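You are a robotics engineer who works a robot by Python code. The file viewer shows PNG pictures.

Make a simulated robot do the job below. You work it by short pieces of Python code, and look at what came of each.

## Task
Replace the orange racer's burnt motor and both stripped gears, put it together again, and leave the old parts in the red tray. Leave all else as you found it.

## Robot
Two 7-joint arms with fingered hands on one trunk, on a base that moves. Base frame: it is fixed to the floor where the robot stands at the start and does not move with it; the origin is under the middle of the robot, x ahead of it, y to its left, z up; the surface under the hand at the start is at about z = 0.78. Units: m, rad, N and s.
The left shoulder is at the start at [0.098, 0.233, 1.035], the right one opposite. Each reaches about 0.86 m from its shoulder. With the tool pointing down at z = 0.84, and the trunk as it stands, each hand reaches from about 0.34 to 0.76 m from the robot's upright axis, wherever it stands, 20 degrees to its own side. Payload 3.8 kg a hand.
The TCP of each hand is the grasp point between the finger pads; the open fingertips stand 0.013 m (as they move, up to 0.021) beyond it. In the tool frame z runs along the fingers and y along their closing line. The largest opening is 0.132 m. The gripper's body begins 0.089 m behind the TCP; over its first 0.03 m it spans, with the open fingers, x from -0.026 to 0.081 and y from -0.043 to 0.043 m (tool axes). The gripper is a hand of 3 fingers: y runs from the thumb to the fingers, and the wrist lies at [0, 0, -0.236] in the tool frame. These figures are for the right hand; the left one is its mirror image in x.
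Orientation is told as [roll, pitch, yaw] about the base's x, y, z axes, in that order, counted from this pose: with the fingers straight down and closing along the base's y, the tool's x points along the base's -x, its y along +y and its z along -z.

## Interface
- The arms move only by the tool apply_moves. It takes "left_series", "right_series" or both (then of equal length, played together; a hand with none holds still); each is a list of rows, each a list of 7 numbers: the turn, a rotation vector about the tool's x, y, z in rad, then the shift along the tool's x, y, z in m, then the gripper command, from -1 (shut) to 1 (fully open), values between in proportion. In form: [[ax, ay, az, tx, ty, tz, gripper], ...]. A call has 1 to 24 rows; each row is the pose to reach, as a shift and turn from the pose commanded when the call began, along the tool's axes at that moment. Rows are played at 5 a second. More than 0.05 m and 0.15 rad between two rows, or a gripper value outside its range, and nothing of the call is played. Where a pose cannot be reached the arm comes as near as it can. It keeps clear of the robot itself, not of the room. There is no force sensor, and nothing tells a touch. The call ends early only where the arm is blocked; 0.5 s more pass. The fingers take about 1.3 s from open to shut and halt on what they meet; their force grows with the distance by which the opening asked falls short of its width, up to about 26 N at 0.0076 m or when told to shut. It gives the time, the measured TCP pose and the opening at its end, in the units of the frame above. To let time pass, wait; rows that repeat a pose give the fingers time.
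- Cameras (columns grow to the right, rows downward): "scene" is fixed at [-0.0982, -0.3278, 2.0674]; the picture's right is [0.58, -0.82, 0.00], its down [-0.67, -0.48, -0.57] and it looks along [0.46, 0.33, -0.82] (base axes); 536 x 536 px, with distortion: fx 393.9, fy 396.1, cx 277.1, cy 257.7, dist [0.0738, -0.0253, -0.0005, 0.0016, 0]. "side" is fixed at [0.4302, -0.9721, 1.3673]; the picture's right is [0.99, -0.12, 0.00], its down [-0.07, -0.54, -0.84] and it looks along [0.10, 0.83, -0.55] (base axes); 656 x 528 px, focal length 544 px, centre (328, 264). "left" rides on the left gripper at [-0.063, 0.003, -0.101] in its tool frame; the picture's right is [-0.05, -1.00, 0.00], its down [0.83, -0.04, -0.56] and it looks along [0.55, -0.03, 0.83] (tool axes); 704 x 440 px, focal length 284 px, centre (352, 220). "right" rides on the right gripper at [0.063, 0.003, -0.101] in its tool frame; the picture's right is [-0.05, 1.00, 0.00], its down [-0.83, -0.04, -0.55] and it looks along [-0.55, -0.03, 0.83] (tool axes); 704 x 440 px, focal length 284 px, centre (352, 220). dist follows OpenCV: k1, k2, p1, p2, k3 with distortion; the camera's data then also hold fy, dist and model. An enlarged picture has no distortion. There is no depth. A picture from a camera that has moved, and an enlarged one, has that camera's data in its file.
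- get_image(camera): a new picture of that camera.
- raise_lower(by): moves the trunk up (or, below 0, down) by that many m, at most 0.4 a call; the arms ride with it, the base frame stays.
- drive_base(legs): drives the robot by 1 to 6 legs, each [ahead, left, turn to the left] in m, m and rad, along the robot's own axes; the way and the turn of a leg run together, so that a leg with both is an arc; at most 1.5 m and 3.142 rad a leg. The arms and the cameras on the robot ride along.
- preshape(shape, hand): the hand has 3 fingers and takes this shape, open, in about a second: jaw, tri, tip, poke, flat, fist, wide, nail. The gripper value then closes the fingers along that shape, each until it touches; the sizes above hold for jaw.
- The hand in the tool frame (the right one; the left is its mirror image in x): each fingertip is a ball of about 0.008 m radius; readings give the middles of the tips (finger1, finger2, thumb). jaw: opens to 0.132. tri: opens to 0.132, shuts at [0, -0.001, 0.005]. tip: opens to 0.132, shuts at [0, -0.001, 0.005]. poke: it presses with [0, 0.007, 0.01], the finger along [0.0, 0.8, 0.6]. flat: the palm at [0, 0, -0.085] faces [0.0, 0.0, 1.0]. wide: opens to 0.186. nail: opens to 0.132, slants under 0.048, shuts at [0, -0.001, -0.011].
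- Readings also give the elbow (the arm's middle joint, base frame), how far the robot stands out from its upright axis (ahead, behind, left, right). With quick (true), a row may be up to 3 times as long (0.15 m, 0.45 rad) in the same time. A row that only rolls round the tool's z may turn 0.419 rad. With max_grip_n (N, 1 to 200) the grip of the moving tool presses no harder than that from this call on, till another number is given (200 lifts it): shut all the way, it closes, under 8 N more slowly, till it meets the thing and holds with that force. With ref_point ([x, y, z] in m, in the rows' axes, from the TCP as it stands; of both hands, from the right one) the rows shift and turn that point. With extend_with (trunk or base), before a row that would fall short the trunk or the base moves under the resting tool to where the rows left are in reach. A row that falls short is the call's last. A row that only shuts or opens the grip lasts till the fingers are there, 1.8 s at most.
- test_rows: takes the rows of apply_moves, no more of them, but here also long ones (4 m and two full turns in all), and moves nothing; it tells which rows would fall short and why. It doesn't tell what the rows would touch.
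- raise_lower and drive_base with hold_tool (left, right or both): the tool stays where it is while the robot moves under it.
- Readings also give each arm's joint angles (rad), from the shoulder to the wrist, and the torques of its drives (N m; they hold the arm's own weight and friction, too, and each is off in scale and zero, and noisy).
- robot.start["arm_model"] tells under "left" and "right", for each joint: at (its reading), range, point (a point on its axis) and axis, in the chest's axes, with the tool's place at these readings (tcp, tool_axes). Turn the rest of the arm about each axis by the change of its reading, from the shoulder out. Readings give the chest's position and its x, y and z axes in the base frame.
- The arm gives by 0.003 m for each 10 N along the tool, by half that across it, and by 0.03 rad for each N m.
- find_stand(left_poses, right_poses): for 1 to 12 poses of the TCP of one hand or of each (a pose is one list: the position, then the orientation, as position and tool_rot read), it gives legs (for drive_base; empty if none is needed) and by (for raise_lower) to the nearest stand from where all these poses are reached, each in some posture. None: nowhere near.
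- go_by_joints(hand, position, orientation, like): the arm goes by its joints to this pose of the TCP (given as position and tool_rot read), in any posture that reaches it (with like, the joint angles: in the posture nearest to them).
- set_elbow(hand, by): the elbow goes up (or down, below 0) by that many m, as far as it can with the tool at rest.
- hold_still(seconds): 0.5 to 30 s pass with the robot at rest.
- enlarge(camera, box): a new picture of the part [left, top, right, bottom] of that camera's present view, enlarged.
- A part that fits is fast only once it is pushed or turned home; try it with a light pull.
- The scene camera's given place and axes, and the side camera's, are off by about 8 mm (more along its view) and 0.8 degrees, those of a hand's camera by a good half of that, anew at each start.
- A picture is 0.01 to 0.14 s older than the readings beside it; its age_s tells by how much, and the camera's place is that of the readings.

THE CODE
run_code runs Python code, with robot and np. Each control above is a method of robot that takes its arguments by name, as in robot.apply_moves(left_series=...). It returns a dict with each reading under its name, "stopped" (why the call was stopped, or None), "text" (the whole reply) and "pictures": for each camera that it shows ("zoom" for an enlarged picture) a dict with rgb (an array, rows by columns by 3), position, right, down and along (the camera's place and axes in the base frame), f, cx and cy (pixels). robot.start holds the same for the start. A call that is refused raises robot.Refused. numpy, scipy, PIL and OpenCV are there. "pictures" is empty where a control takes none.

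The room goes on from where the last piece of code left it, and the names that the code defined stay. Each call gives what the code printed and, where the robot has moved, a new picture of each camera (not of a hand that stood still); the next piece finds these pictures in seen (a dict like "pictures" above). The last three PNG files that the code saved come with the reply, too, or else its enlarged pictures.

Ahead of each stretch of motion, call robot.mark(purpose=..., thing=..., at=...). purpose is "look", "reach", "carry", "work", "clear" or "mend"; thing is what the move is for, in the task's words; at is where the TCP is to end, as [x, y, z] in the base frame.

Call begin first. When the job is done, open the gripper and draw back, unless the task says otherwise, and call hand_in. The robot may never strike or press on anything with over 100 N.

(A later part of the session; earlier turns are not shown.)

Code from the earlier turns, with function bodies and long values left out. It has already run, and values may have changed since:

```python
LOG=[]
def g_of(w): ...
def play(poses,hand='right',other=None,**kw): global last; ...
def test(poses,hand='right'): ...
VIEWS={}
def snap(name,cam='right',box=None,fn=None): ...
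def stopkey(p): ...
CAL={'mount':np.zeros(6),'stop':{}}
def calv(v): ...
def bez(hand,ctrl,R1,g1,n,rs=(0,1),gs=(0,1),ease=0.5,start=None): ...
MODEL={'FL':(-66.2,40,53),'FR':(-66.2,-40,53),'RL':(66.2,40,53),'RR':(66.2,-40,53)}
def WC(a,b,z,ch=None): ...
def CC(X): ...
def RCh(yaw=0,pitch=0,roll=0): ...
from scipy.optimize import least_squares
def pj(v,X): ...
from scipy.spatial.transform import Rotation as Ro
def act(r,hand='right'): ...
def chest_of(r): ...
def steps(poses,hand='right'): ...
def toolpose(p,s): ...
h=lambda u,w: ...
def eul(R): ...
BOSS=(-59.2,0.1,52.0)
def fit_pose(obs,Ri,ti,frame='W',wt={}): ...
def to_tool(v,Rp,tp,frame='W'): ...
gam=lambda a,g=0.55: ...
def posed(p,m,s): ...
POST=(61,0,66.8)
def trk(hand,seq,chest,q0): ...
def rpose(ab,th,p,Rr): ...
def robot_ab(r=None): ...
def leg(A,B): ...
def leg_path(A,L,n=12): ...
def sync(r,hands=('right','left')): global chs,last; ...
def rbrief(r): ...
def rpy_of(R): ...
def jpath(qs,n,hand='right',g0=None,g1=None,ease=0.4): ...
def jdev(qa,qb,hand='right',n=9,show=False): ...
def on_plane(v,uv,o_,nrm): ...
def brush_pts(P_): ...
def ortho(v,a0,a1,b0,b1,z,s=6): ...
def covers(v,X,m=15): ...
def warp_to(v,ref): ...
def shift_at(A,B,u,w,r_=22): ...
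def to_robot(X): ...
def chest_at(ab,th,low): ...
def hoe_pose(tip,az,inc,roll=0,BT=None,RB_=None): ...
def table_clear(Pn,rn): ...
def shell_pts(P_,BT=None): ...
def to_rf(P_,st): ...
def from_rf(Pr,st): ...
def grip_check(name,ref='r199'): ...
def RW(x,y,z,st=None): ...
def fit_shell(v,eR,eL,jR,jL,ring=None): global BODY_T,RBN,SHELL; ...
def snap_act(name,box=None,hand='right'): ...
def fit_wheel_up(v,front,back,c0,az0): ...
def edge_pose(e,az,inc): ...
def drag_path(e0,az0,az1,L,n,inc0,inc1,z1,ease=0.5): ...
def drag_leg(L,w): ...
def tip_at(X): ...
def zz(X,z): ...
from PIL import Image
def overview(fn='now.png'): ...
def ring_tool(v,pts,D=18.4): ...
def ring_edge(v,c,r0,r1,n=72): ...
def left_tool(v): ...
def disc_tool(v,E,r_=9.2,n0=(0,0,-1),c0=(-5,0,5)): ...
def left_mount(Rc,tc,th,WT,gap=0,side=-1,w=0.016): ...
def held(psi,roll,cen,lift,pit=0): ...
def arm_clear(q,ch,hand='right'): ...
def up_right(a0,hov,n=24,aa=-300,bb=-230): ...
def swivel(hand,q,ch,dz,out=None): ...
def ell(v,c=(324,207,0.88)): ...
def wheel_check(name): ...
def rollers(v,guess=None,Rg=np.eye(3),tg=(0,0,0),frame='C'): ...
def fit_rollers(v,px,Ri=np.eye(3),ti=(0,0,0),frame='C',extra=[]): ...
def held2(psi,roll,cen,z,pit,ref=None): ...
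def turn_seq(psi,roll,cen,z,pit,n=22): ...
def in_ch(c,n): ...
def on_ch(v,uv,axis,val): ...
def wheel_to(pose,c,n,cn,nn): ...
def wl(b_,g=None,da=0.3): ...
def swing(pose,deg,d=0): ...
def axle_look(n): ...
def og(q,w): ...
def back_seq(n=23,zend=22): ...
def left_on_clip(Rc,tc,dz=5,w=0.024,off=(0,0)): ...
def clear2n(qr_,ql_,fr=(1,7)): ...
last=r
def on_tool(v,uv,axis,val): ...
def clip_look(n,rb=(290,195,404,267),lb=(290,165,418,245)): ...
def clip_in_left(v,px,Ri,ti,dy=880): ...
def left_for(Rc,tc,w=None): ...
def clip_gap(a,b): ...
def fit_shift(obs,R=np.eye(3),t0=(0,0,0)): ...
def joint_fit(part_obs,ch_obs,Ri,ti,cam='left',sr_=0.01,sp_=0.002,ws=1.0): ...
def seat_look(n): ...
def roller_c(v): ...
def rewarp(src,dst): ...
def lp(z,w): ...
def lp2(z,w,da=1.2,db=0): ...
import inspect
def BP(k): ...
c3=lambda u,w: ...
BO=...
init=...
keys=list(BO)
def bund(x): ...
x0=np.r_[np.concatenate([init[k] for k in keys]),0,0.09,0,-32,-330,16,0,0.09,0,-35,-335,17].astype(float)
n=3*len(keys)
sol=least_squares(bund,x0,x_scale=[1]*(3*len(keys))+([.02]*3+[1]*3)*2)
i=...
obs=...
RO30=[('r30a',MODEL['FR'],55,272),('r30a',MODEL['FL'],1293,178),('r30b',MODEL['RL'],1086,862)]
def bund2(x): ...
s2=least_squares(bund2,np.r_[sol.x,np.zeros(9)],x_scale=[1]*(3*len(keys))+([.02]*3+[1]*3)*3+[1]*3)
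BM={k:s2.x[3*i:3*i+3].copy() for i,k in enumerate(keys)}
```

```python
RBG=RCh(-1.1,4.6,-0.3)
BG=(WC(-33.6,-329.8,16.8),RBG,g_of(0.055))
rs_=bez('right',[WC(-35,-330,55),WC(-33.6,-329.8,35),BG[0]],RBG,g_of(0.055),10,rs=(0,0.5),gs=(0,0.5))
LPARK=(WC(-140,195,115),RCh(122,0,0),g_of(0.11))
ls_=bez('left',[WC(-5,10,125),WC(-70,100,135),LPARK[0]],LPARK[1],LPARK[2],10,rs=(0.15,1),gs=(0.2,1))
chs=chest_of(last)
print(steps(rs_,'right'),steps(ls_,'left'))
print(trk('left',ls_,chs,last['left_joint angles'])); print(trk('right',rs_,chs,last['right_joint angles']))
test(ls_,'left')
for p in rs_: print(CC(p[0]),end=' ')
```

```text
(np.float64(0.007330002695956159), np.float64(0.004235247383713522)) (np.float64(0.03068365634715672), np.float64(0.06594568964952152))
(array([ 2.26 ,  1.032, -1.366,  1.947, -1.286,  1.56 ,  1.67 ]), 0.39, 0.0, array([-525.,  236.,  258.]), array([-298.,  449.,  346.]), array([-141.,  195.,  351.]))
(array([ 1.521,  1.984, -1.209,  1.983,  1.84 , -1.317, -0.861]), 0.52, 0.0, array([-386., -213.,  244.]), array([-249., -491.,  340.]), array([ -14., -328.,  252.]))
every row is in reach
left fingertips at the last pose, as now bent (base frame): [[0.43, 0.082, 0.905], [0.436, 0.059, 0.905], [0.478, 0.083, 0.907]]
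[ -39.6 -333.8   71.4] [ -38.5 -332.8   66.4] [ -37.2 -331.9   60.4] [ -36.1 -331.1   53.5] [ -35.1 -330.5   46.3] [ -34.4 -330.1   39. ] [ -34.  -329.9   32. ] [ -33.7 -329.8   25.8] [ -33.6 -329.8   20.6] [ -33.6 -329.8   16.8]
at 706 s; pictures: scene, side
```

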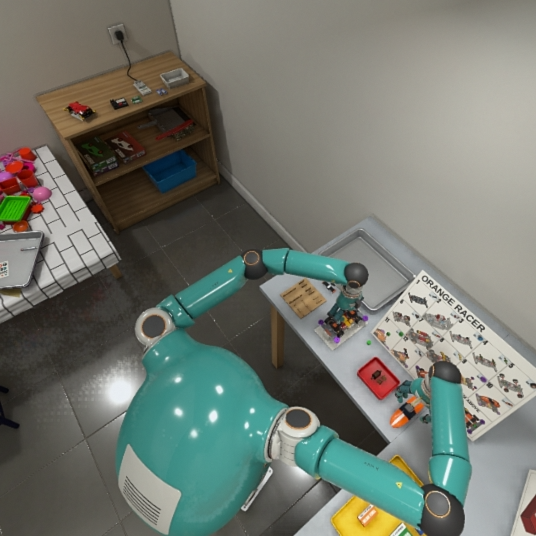

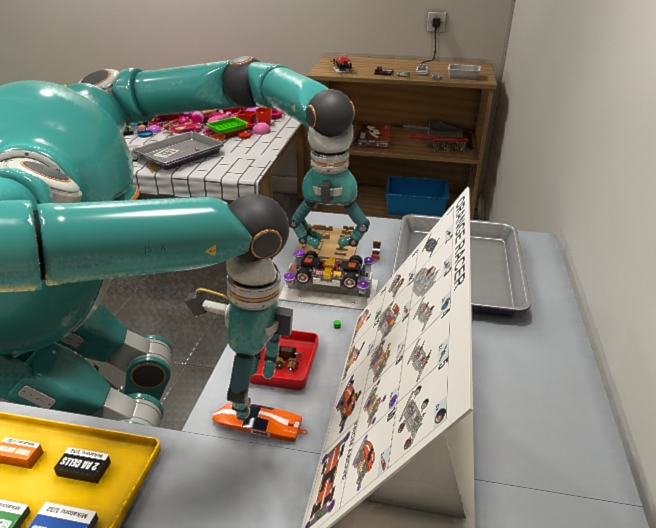

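```python
robot.mark(purpose='reach',thing="orange racer's body",at=[float(x) for x in BG[0]])
r=play(rs_,'right',other=ls_)
rbrief(r)
snap('rb3','right',[112,60,592,360]); snap('sb3','side',[205,380,325,460])
gam(VIEWS['rb3']['rgb'],0.8).resize((1408,880),Image.LANCZOS).save('a.png')
gam(VIEWS['sb3']['rgb'],0.8).save('b.png')
```

```text
t 708.4 right pos [ 0.402 -0.456  0.796] err mm [ 1.1 -0.9 -0.8] rot err mrad [-1.  2.  6.] w 0.0557 stopped None
t 708.4 stopped None robot [-551.7  -14.7   17.5] out [0.529, 0.282, 0.429, 0.616] trunk [-0.329, 0.152] chest [0.0542, -0.0025, 1.0311] [ 0.861  0.001 -0.508]
  right [ -31.7 -329.8   16. ] elbow [-248.1 -488.8  339.6] q [1.58, 1.974, -1.272, 1.981, 1.829, -1.321, -0.86] w 0.0557
  left [-140.5  194.   115.4] elbow [-298.   451.1  348.4] q [2.258, 1.033, -1.374, 1.957, -1.292, 1.548, 1.674] w 0.1048
at 708 s; pictures: scene, right, left, side, a.png, b.png
```

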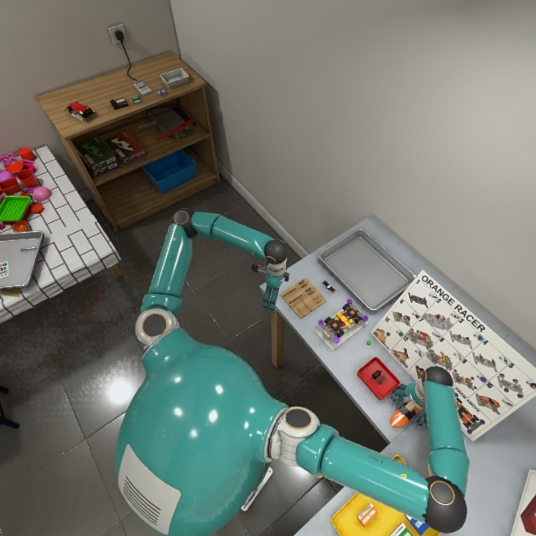

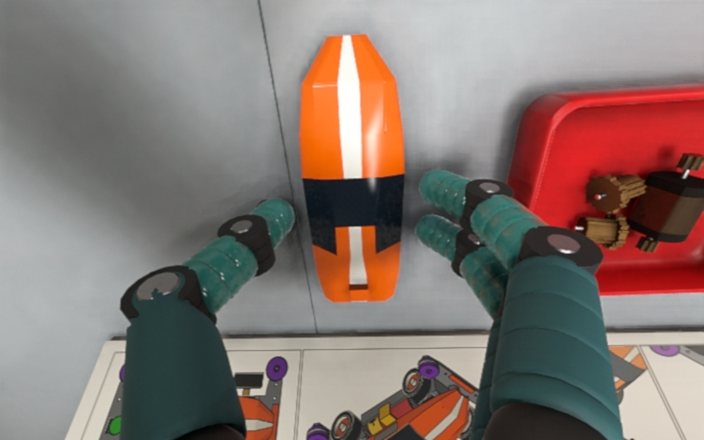

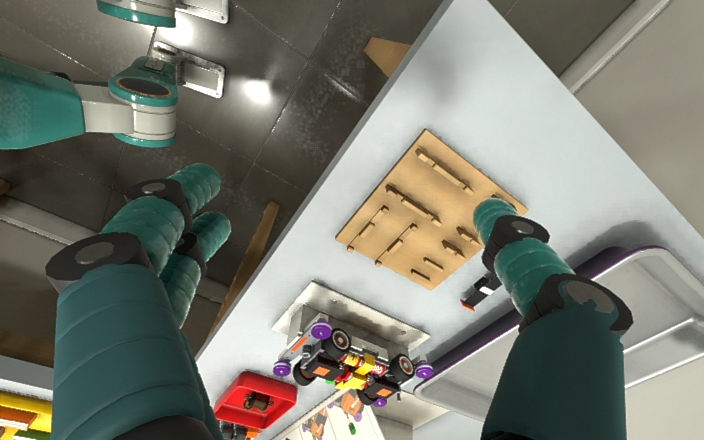

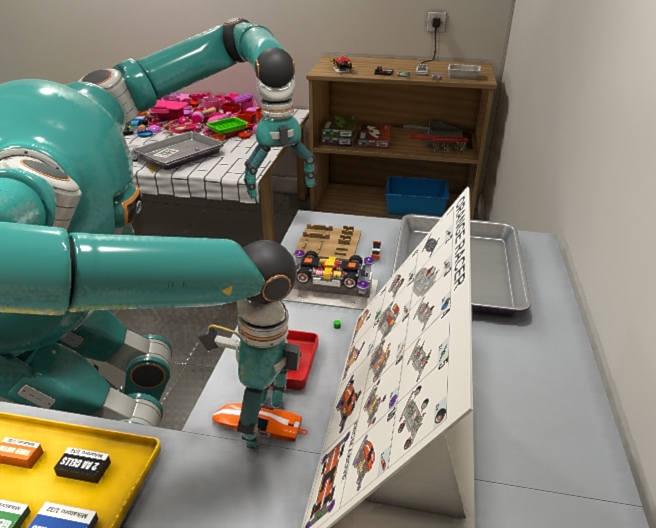

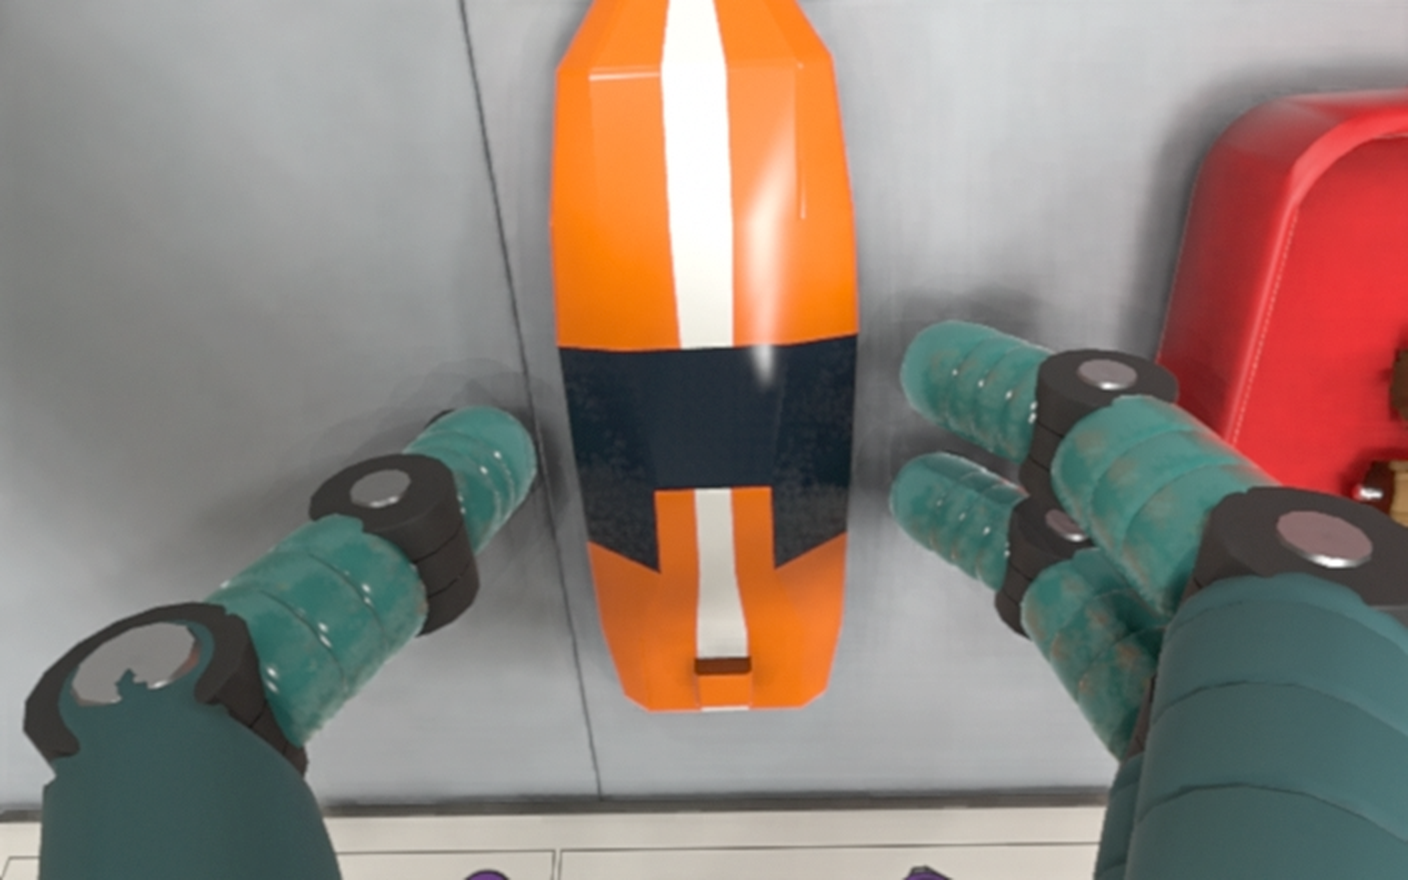

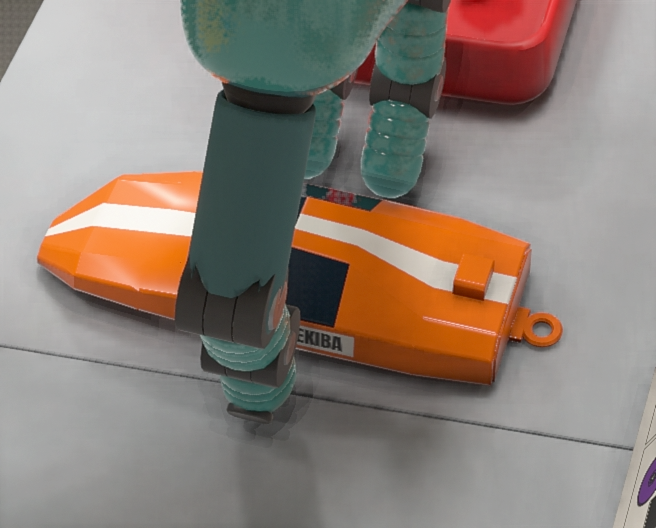

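```python
def BX(k,s): return BM[k]*[1,s,1]-[0,0,69.2]
def bobs(v,d): return [(v,BX(k,s),*h(u,w)) for (k,s),(u,w) in d.items()]
o=bobs('rb3',{('j1S',-1):(661,68),('j1S',1):(725,64),('winF',-1):(558,348),('winF',1):(858,334),('winS',-1):(680,349),('winS',1):(733,347),('roofF',-1):(655,491),('roofF',1):(771,487),('roofR',-1):(659,572),('roofR',1):(776,569),('winR',-1):(588,542),('winR',1):(846,532),('stubF',-1):(694,659),('stubF',1):(750,658)})
Rp,tp=fit_pose(o,np.eye(3),(-33,-330,16),'C')
Rt_,tt_=to_tool('rb3',Rp,tp,'C'); print(np.round(tt_,2),np.round(Ro.from_matrix(Rt_@np.diag([-1,1,-1])).as_euler('ZYX',degrees=True),1))
def ref(v):
    o=[(vv,BX(k,s),*h(u,w)) for k in BO for vv,s,u,w in BO[k] if vv[:3]==v[:3]]
    Rp,tp=fit_pose(o,np.eye(3),CC(VIEWS[v]['cmd'][0]),'C'); Rt_,tt_=to_tool(v,Rp,tp,'C'); print(v,np.round(tt_,2),np.round(Ro.from_matrix(Rt_@np.diag([-1,1,-1])).as_euler('ZYX',degrees=True),1))
ref('r30a'); ref('r33')
```

```text
t [ -33.83 -329.8    15.87] zyx [-1.2  4.4 -0.9] res [ 0. -0. -0.  0. -0. -0. -1.  0.  0. -0. -0. -1.  0.  0. -0. -0.  0.  1. -1.  0.  0.  0. -0.  0.  0. -0.  0. -1.]
[ 0.15 -0.    0.95] [ 0.1 -0.2  0.5]
t [-0.45 -0.55 68.17] zyx [ 0.6  0.1 -0.3] res [-1.  1. -0.  0.  1. -0.  1. -0.  1.  0. -0. -1. -0.  0. -0.  0.  0.  0.  0. -0. -0. -0. -1.  0. -1. -0. -0.  0.  1.  1.  1. -1. -0. -0. -0. -0.]
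r30a [ 0.34 -0.35  1.01] [-0.7  0.1  0.3]
t [ -35.93 -335.59   16.26] zyx [ 0.4  5.4 -1. ] res [ 1. -0. -1.  0. -0.  0. -0. -0.  0.  0. -0.  0.  0.  0. -1. -0.  1.  0.  0.  0.  0.  0. -1.  0. -0.  1. -0.  1. -0. -1.  1. -2. -0.  0. -0.  1.]
r33 [ 0.28 -0.07  0.56] [-0.5  0.2  1. ]
at 708 s; pictures: none, as the robot has not moved
```

```python
g0=g_of(0.0)
robot.mark(purpose='carry',thing="orange racer's body",at=[float(x) for x in WC(0,0,84)])
r=play([(BG[0],RBG,g0)],'right',max_grip_n=20)
print(r['right_grip_width'])
if 0.035<r['right_grip_width']<0.043:
    RSE=RCh(0,0,0)
    seq=bez('right',[WC(-33,-330,110),WC(-30,-250,135),WC(-5,-40,135),WC(0,0,125),WC(0,0,86)],RSE,g0,22,rs=(0.15,0.7),ease=0.9)
    print(steps(seq)); print([tuple(np.round(CC(p[0]))) for p in seq])
    print(trk('right',seq,chest_of(r),r['right_joint angles']))
```

```text
t 709.9 right pos [ 0.402 -0.456  0.796] err mm [ 1.1 -0.9 -0.7] rot err mrad [-1.  2.  6.] w 0.037 stopped None
0.037
(np.float64(0.026466329169395363), np.float64(0.006839842496644688))
[(np.float64(-34.0), np.float64(-330.0), np.float64(21.0)), (np.float64(-34.0), np.float64(-329.0), np.float64(29.0)), (np.float64(-33.0), np.float64(-327.0), np.float64(40.0)), (np.float64(-33.0), np.float64(-323.0), np.float64(55.0)), (np.float64(-32.0), np.float64(-313.0), np.float64(70.0)), (np.float64(-31.0), np.float64(-299.0), np.float64(84.0)), (np.float64(-30.0), np.float64(-280.0), np.float64(96.0)), (np.float64(-28.0), np.float64(-258.0), np.float64(105.0)), (np.float64(-25.0), np.float64(-234.0), np.float64(112.0)), (np.float64(-23.0), np.float64(-208.0), np.float64(118.0)), (np.float64(-20.0), np.float64(-182.0), np.float64(122.0)), (np.float64(-18.0), np.float64(-156.0), np.float64(124.0)), (np.float64(-15.0), np.float64(-130.0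), np.float64(125.0)), (np.float64(-12.0), np.float64(-105.0), np.float64(126.0)), (np.float64(-9.0), np.float64(-81.0), np.float64(125.0)), (np.float64(-7.0), np.float64(-59.0), np.float64(123.0)), (np.float64(-5.0), np.float64(-39.0), np.float64(119.0)), (np.float64(-3.0), np.float64(-22.0), np.float64(114.0)), (np.float64(-1.0), np.float64(-9.0), np.float64(107.0)), (np.float64(-0.0), np.float64(-2.0), np.float64(98.0)), (np.float64(-0.0), np.float64(-0.0), np.float64(90.0)), (np.float64(0.0), np.float64(0.0), np.float64(86.0))]
(array([ 1.982,  1.087, -1.159,  1.751,  1.677, -1.684, -0.141]), 0.27, 0.0, array([-383., -211.,  255.]), array([ -70., -288.,  286.]), array([ -0.,   1., 322.]))
at 710 s; pictures: scene, right, left, side
```

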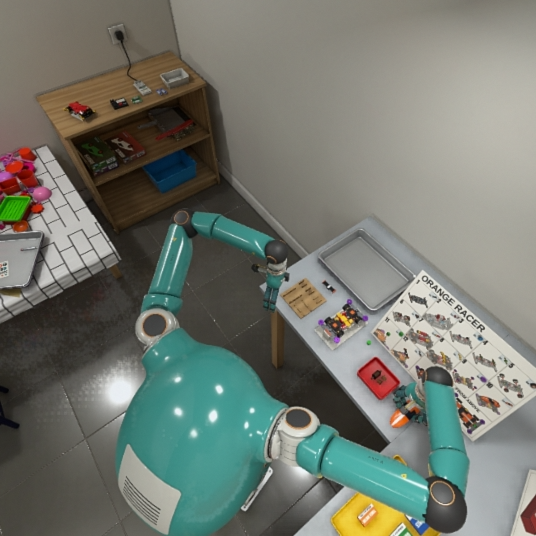

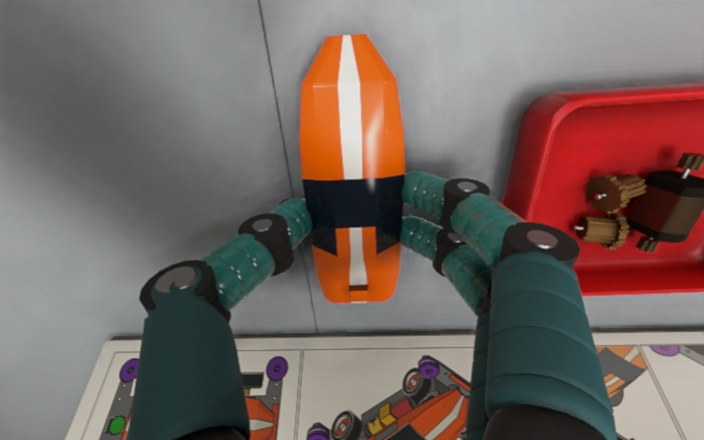

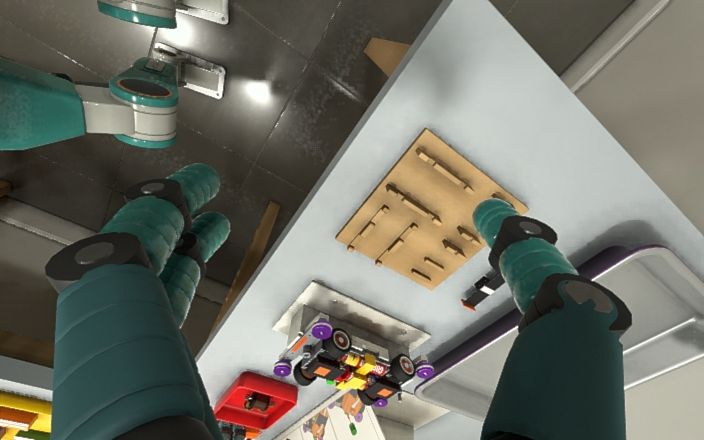

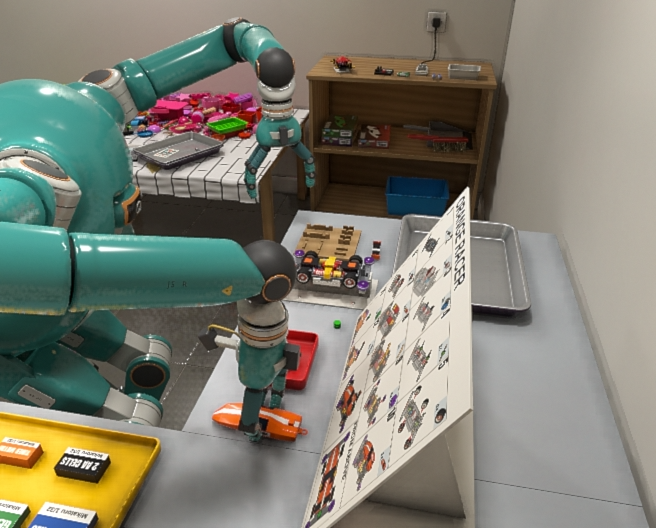

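```python
r=play(seq,'right')
def body_look(n):
    snap('r'+n+'a','right',[227,15,477,171]); snap('r'+n+'b','right',[222,140,482,302]); snap('r'+n+'c','right',[112,15,592,315]); snap('s'+n,'side',[280,222,380,302])
    gam(VIEWS['r'+n+'c']['rgb'],0.8).resize((1408,880),Image.LANCZOS).save('a.png'); gam(VIEWS['s'+n]['rgb'],0.7).resize((1312,1056),Image.LANCZOS).save('b.png')
    (u,w),_=pj('lpk',WC(-5,0,60)); snap('l'+n,'left',[u-85,w-53,u+85,w+53]); gam(VIEWS['l'+n]['rgb'],0.7).resize((1408,880),Image.LANCZOS).save('c.png')
snap('lpk','left')
body_look('b4')
```

```text
t 714.7 right pos [ 0.531 -0.15   0.866] err mm [ 0.2 -0.4  0.3] rot err mrad [ 2. -1.  3.] w 0.0371 stopped None
at 715 s; pictures: scene, right, side, a.png, b.png, c.png
```

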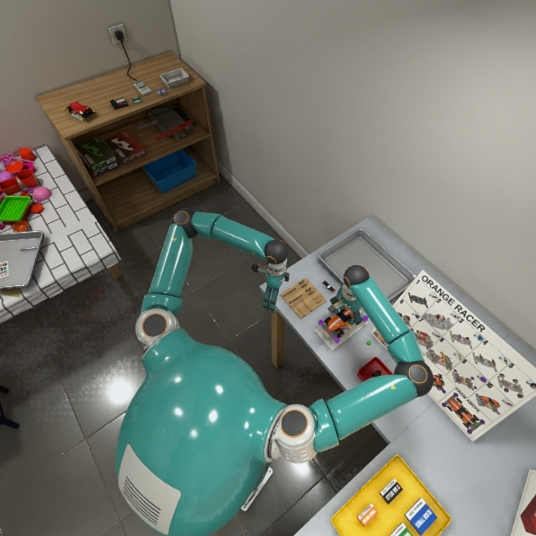

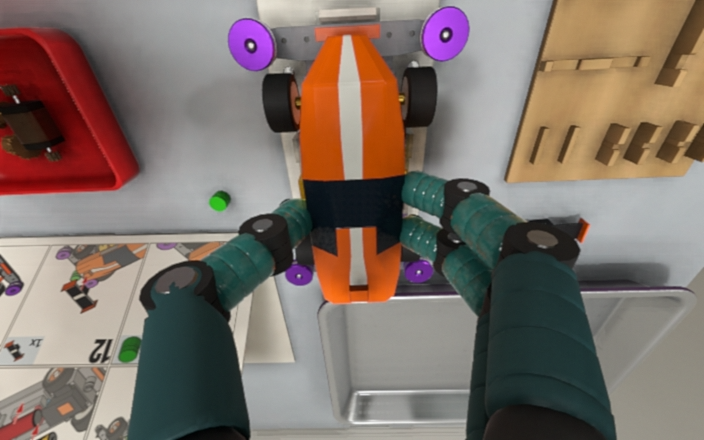

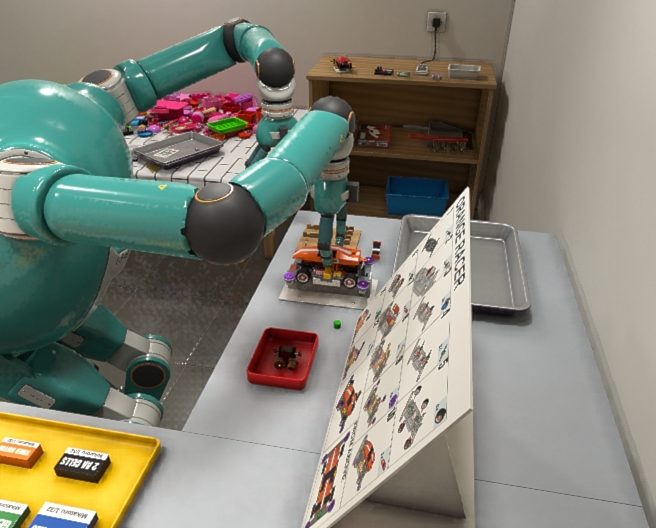

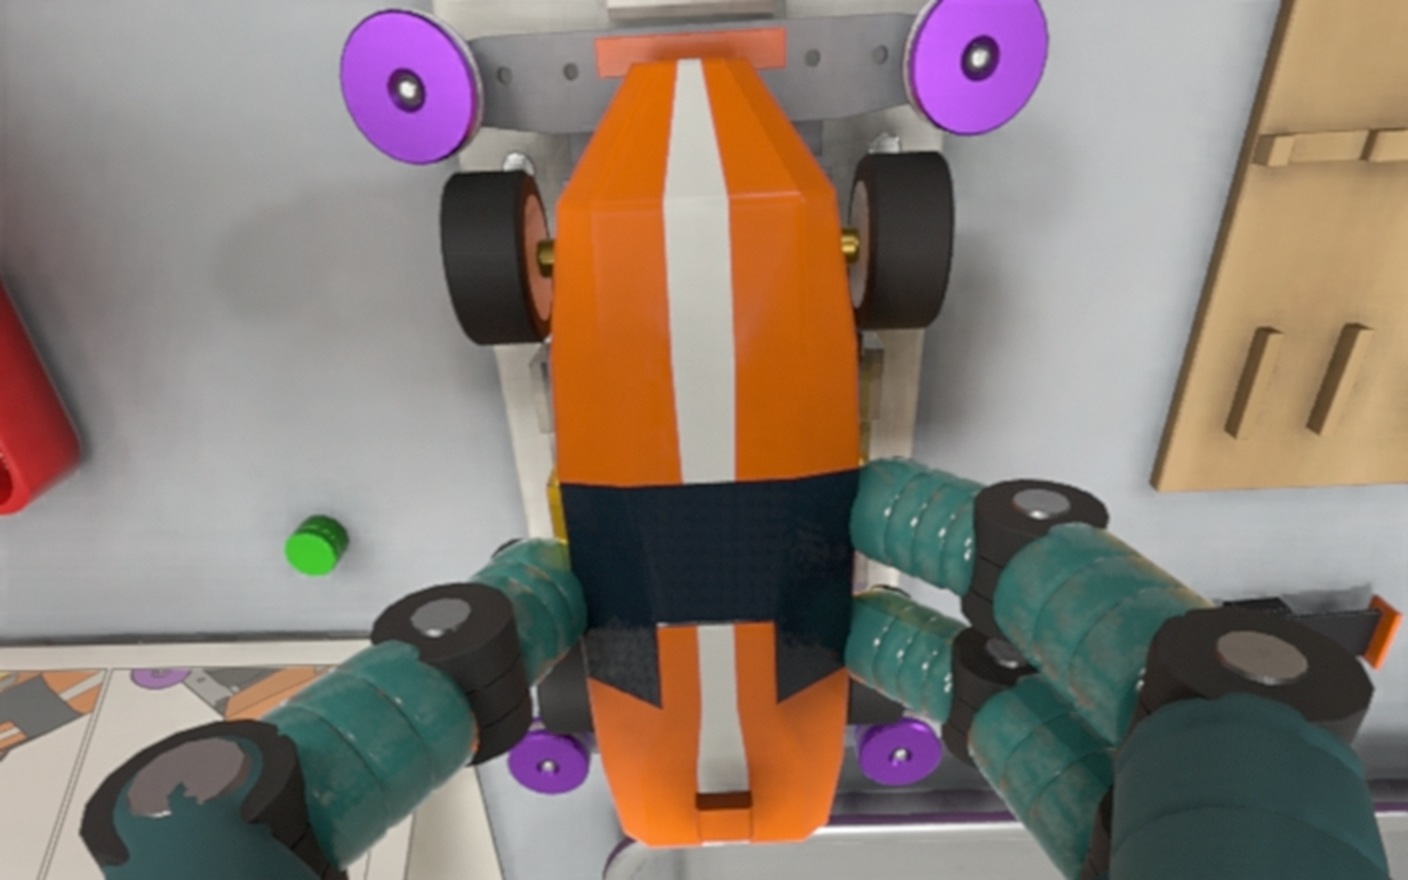

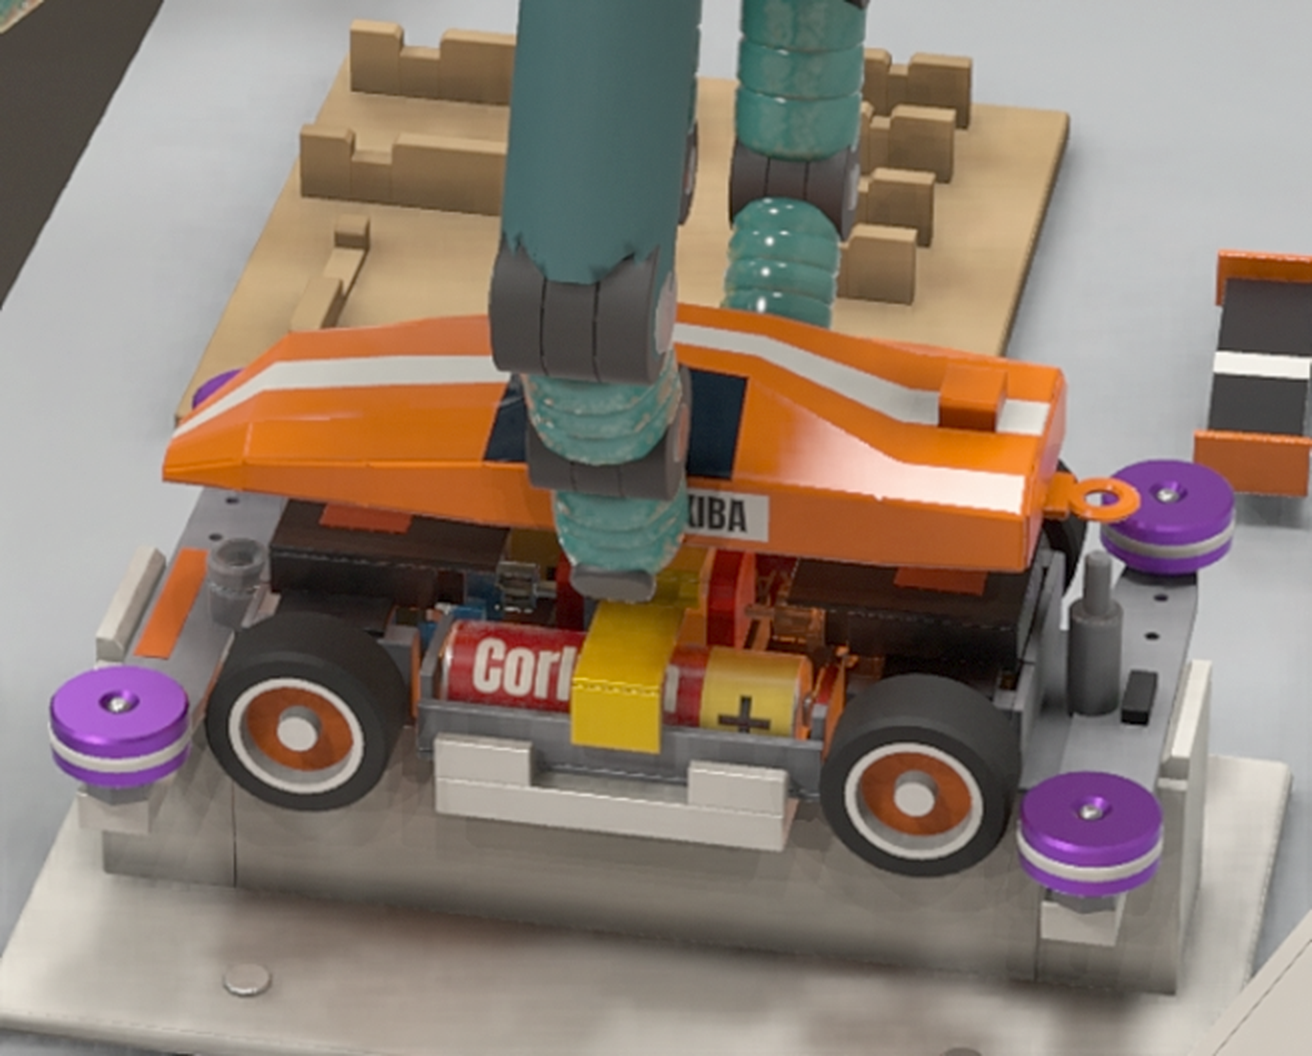

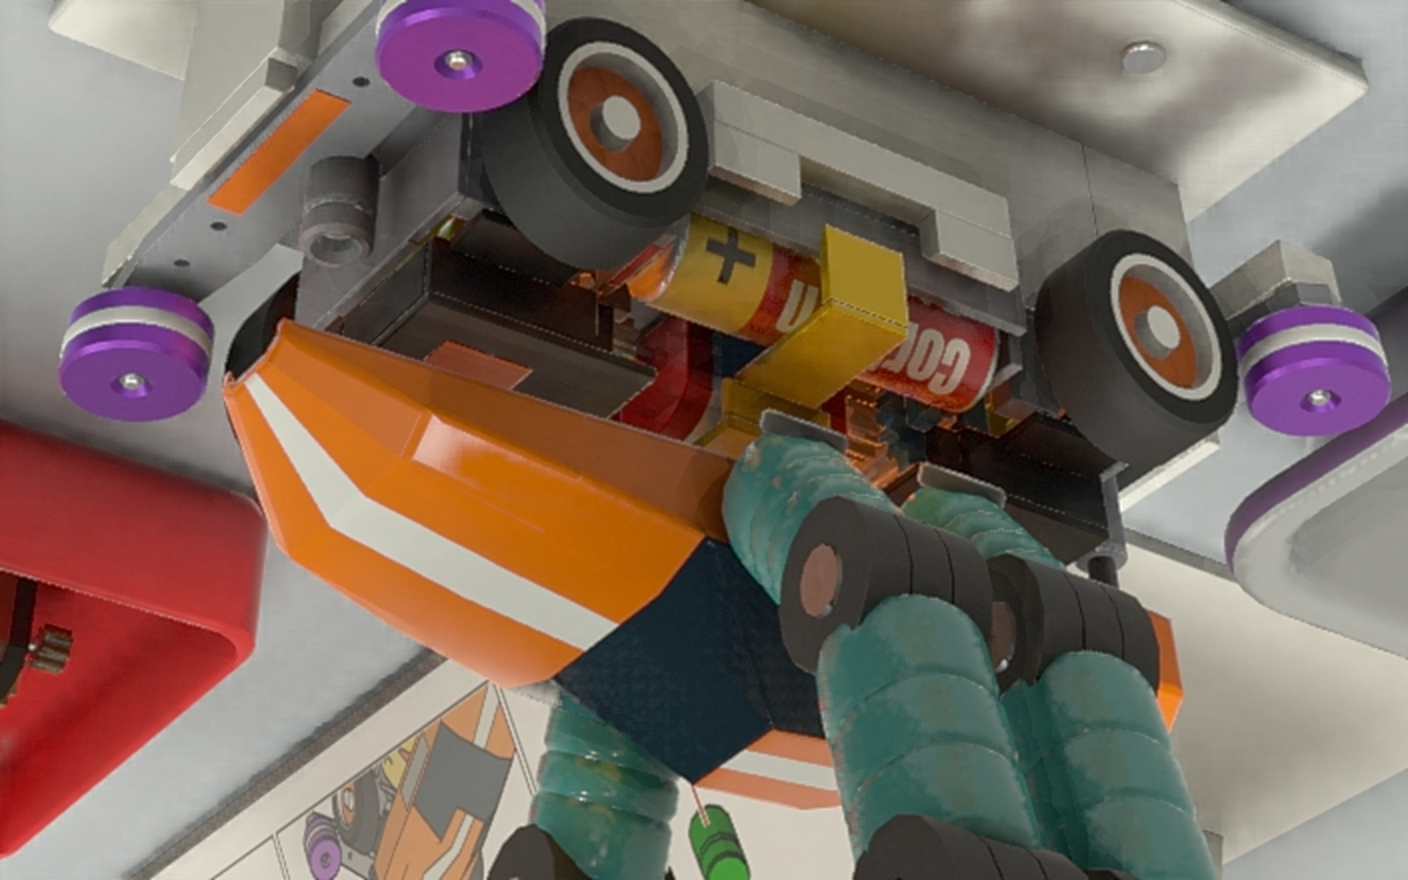

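```python
def multi_fit(pobs,cobs,Ri,ti,sr_=0.012,sp_=2.0):
    """part pose in the chassis frame; every view's camera gets its own small correction from chassis landmarks"""
    grp=lambda v:VIEWS[v]['cam']
    cams=sorted({grp(o[0]) for o in pobs+cobs})
    def pr(v,X,x):
        i=6+6*cams.index(grp(v)); X=Ro.from_rotvec(x[i:i+3]).as_matrix()@(X-[0,0,55])+[0,0,55]+x[i+3:i+6]
        return pj(v,WC(*X))[0]
    def f(x):
        R=Ro.from_rotvec(x[:3]).as_matrix()@Ri
        return np.concatenate([pr(v,x[3:6]+R@np.array(X,float),x)-[a,b] for v,X,a,b in pobs]+[pr(v,np.array(X,float),x)-[a,b] for v,X,a,b in cobs]+[np.r_[x[6+6*i:9+6*i]/sr_,x[9+6*i:12+6*i]/sp_]*0.6 for i in range(len(cams))])
    s=least_squares(f,np.r_[0,0,0,ti,np.zeros(6*len(cams))].astype(float),x_scale=([.02]*3+[1]*3)*(1+len(cams))); R=Ro.from_rotvec(s.x[:3]).as_matrix()@Ri
    m=2*(len(pobs)+len(cobs))
    print('t',np.round(s.x[3:6],2),'zyx',np.round(Ro.from_matrix(R).as_euler('ZYX',degrees=True),2),'rms',round(s.fun[:m].std(),2),'res',np.round(s.fun[:m]).astype(int).tolist())
    for i,c in enumerate(cams): print('  ',c,np.round(np.degrees(s.x[6+6*i:9+6*i]),2),np.round(s.x[9+6*i:12+6*i],2))
    return R,s.x[3:6]
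def cobs_(v,d): return [(v,np.array(POST if k=='post' else BOSS if k=='boss' else MODEL[k],float),*h(u,w)) for k,(u,w) in d.items()]
po_r=bobs('rb4c',{('nose',-1):(631,64),('nose',1):(747,58),('noseS',-1):(679,60),('noseS',1):(701,59),('j1S',-1):(664,200),('j1S',1):(728,197),('winF',-1):(561,484),('winF',1):(862,469),('winS',-1):(682,484),('winS',1):(735,482),('roofF',-1):(657,627),('roofF',1):(774,622),('roofR',-1):(661,709),('roofR',1):(778,704),('winR',-1):(590,678),('winR',1):(849,667),('stubF',-1):(696,794),('stubF',1):(751,793)})
co_r=cobs_('rb4c',{'FR':(407,90),'FL':(980,58),'RR':(547,766),'RL':(900,755)})
po_s=bobs('sb4',{('nose',-1):(165,468),('noseS',-1):(173,437),('winF',-1):(485,461),('winR',-1):(732,479),('roofR',-1):(748,377),('ring',0):(1104,497),('rearT',-1):(1030,515),('rearB',-1):(1030,570),('stubF',-1):(939,425)})
co_s=cobs_('sb4',{'FR':(116,704),'RR':(1090,812),'RL':(1166,494),'post':(1098,557),'boss':(236,556)})
po_l=bobs('lb4',{('winF',1):(705,537),('winF',-1):(553,681),('winS',1):(620,625),('winS',-1):(598,651),('roofF',1):(772,728),('roofF',-1):(692,785),('j1S',1):(365,495),('j1S',-1):(329,526)})
co_l=cobs_('lb4',{'FL':(457,61),'FR':(130,381),'RL':(1320,398),'boss':(336,245)})
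Rp,tp=multi_fit(po_r+po_s+po_l,co_r+co_s+co_l,np.eye(3),(0,0,85))
print('pin',np.round(tp+Rp@np.array([-59.2,0,52-69.2]),2),'ring',np.round(tp+Rp@np.array([61,0,60.5-69.2]),2))
R2,t2=multi_fit(po_r+po_s,co_r+co_s,np.eye(3),(0,0,85))
print('pin',np.round(t2+R2@np.array([-59.2,0,52-69.2]),2),'ring',np.round(t2+R2@np.array([61,0,60.5-69.2]),2))
print(CC(np.array(last['right_position'])),eul(act(last)[1]))
```

```text
t [ 0.64  0.91 85.72] zyx [0.73 0.32 0.72] rms 2.19 res [1, 0, 0, 0, 0, 0, -1, 0, -1, 1, -1, 1, 0, -1, -1, 0, 0, 0, 0, -1, 0, 0, -1, 0, 1, 0, 0, 1, 1, 0, 1, 1, 1, 0, 2, 0, -1, 0, -1, 0, 1, 1, 2, 0, 1, 0, 1, -3, -2, 0, -1, 0, 2, 0, 1, 2, -17, 2, 3, -2, -2, -2, 3, 0, 4, -2, 1, 1, 3, 0, 1, -2, -1, -1, -1, 0, -1, 1, 0, 0, -1, 0, 1, 0, -2, 1, 0, 1, -2, 1, 4, 2, 2, 0, 1, -1]
   left [-0.09 -0.42  0.77] [ 1.56 -2.1  -2.16]
   right [-0.22 -0.62 -0.43] [-0.27 -0.58 -0.06]
   side [ 0.15 -0.01 -0.33] [ 0.19 -1.22  0.46]
pin [-58.65   0.36  68.84] ring [61.58  1.79 76.68]
t [ 0.37  0.7  85.58] zyx [ 0.08  0.06 -0.67] rms 0.7 res [1, 0, 0, 0, 0, 0, 0, 0, 0, 1, 0, 1, -1, -1, -1, 0, 1, 0, 0, -1, 1, 0, 0, 0, 1, 0, 0, 1, 0, 0, 0, 0, 0, 0, 1, -1, -1, 0, -1, 1, 0, 0, 2, 0, 1, 0, 0, -1, -2, 0, -2, 0, 1, 1, 0, -1, -1, -1, 0, 0, 0, 1, 1, -1, 1, 0, 1, 0, -1, 1, 1, 0]
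   right [-0.12 -0.35 -0.2 ] [-0.15 -0.44  0.09]
   side [0.25 0.23 0.  ] [ 0.35 -1.2   0.56]
pin [-58.85   0.41  68.45] ring [61.36  0.69 76.82]
[ 0.3 -0.3 86.3] [0.2 0.  0.1]
at 715 s; pictures: none, as the robot has not moved
```

```python
po_l2=[o for i,o in enumerate(po_l) if i!=1]
Rp,tp=multi_fit(po_r+po_s+po_l2,co_r+co_s+co_l,np.eye(3),(0,0,85))
print('pin',np.round(tp+Rp@np.array([-59.2,0,52-69.2]),2),'ring',np.round(tp+Rp@np.array([61,0,60.5-69.2]),2))
R3,t3=multi_fit(po_r,co_r,np.eye(3),(0,0,85))
print('pin',np.round(t3+R3@np.array([-59.2,0,52-69.2]),2),'ring',np.round(t3+R3@np.array([61,0,60.5-69.2]),2))
print(MODEL['FR'],MODEL['FL'],MODEL['RR'],MODEL['RL'],POST,BOSS)
```

```text
t [ 0.36  0.47 85.75] zyx [ 0.11  0.08 -0.7 ] rms 0.89 res [1, 0, 0, 0, 0, 0, -1, 0, 0, 1, 0, 1, -1, -1, -1, 0, 1, 0, 0, -1, 1, 0, 0, 0, 1, 1, 0, 1, 0, 0, 0, 0, 0, 0, 1, -1, -1, 0, -1, 1, 0, 0, 2, 0, 1, 0, 0, -1, -2, 0, -2, 0, 1, 1, 1, 1, 1, -1, -5, -1, 1, 1, 1, 0, 0, 0, 1, 0, 1, -1, 0, -1, 1, 0, 0, 0, 1, 0, 1, 0, 1, 0, -1, 1, 1, 0, -1, 0, 0, 1, 0, 0, 0, -1]
   left [-0.06  0.04 -0.14] [ 0.4  -1.28 -1.46]
   right [-0.35 -0.38 -0.26] [-0.14 -0.34 -0.05]
   side [0.27 0.24 0.01] [ 0.34 -1.    0.42]
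pin [-58.86   0.14  68.64] ring [61.35  0.48 76.97]
t [-0.1   0.62 85.66] zyx [ 0.08 -0.32 -0.71] rms 0.48 res [1, 0, 0, -1, 0, 0, 0, 0, 0, 1, 0, 1, -1, -1, -1, 0, 1, 0, 0, -1, 1, 0, 0, 0, 1, 1, 0, 1, 0, 0, 0, 0, 0, 0, 1, -1, 0, 0, 0, 0, 1, 0, 0, 0]
   right [-0.18  0.03 -0.21] [ 0.06 -0.4   0.1 ]
pin [-59.21   0.33  68.13] ring [60.94  0.6  77.3 ]
(-66.2, -40, 53) (-66.2, 40, 53) (66.2, -40, 53) (66.2, 40, 53) (61, 0, 66.8) (-59.2, 0.1, 52.0)
at 715 s; pictures: none, as the robot has not moved
```

```python
RS2=RCh(-0.1,0,0.6)
def bp(z,w=0.0,da=-0.25,db=-0.4): return (WC(da,db,z),RS2,g_of(w))
robot.mark(purpose='carry',thing="orange racer's body",at=[float(x) for x in bp(69.5)[0]])
r=play([bp(83),bp(80),bp(77),bp(74.8),bp(73.3)],'right')
tqB=np.array(r['right_joint torques'])
body_look('b5')
```

```text
t 715.9 right pos [ 0.532 -0.151  0.853] err mm [ 1.2 -0.5 -0.5] rot err mrad [-3. -5.  3.] w 0.0371 stopped None
at 716 s; pictures: scene, right, side, a.png, b.png, c.png
```

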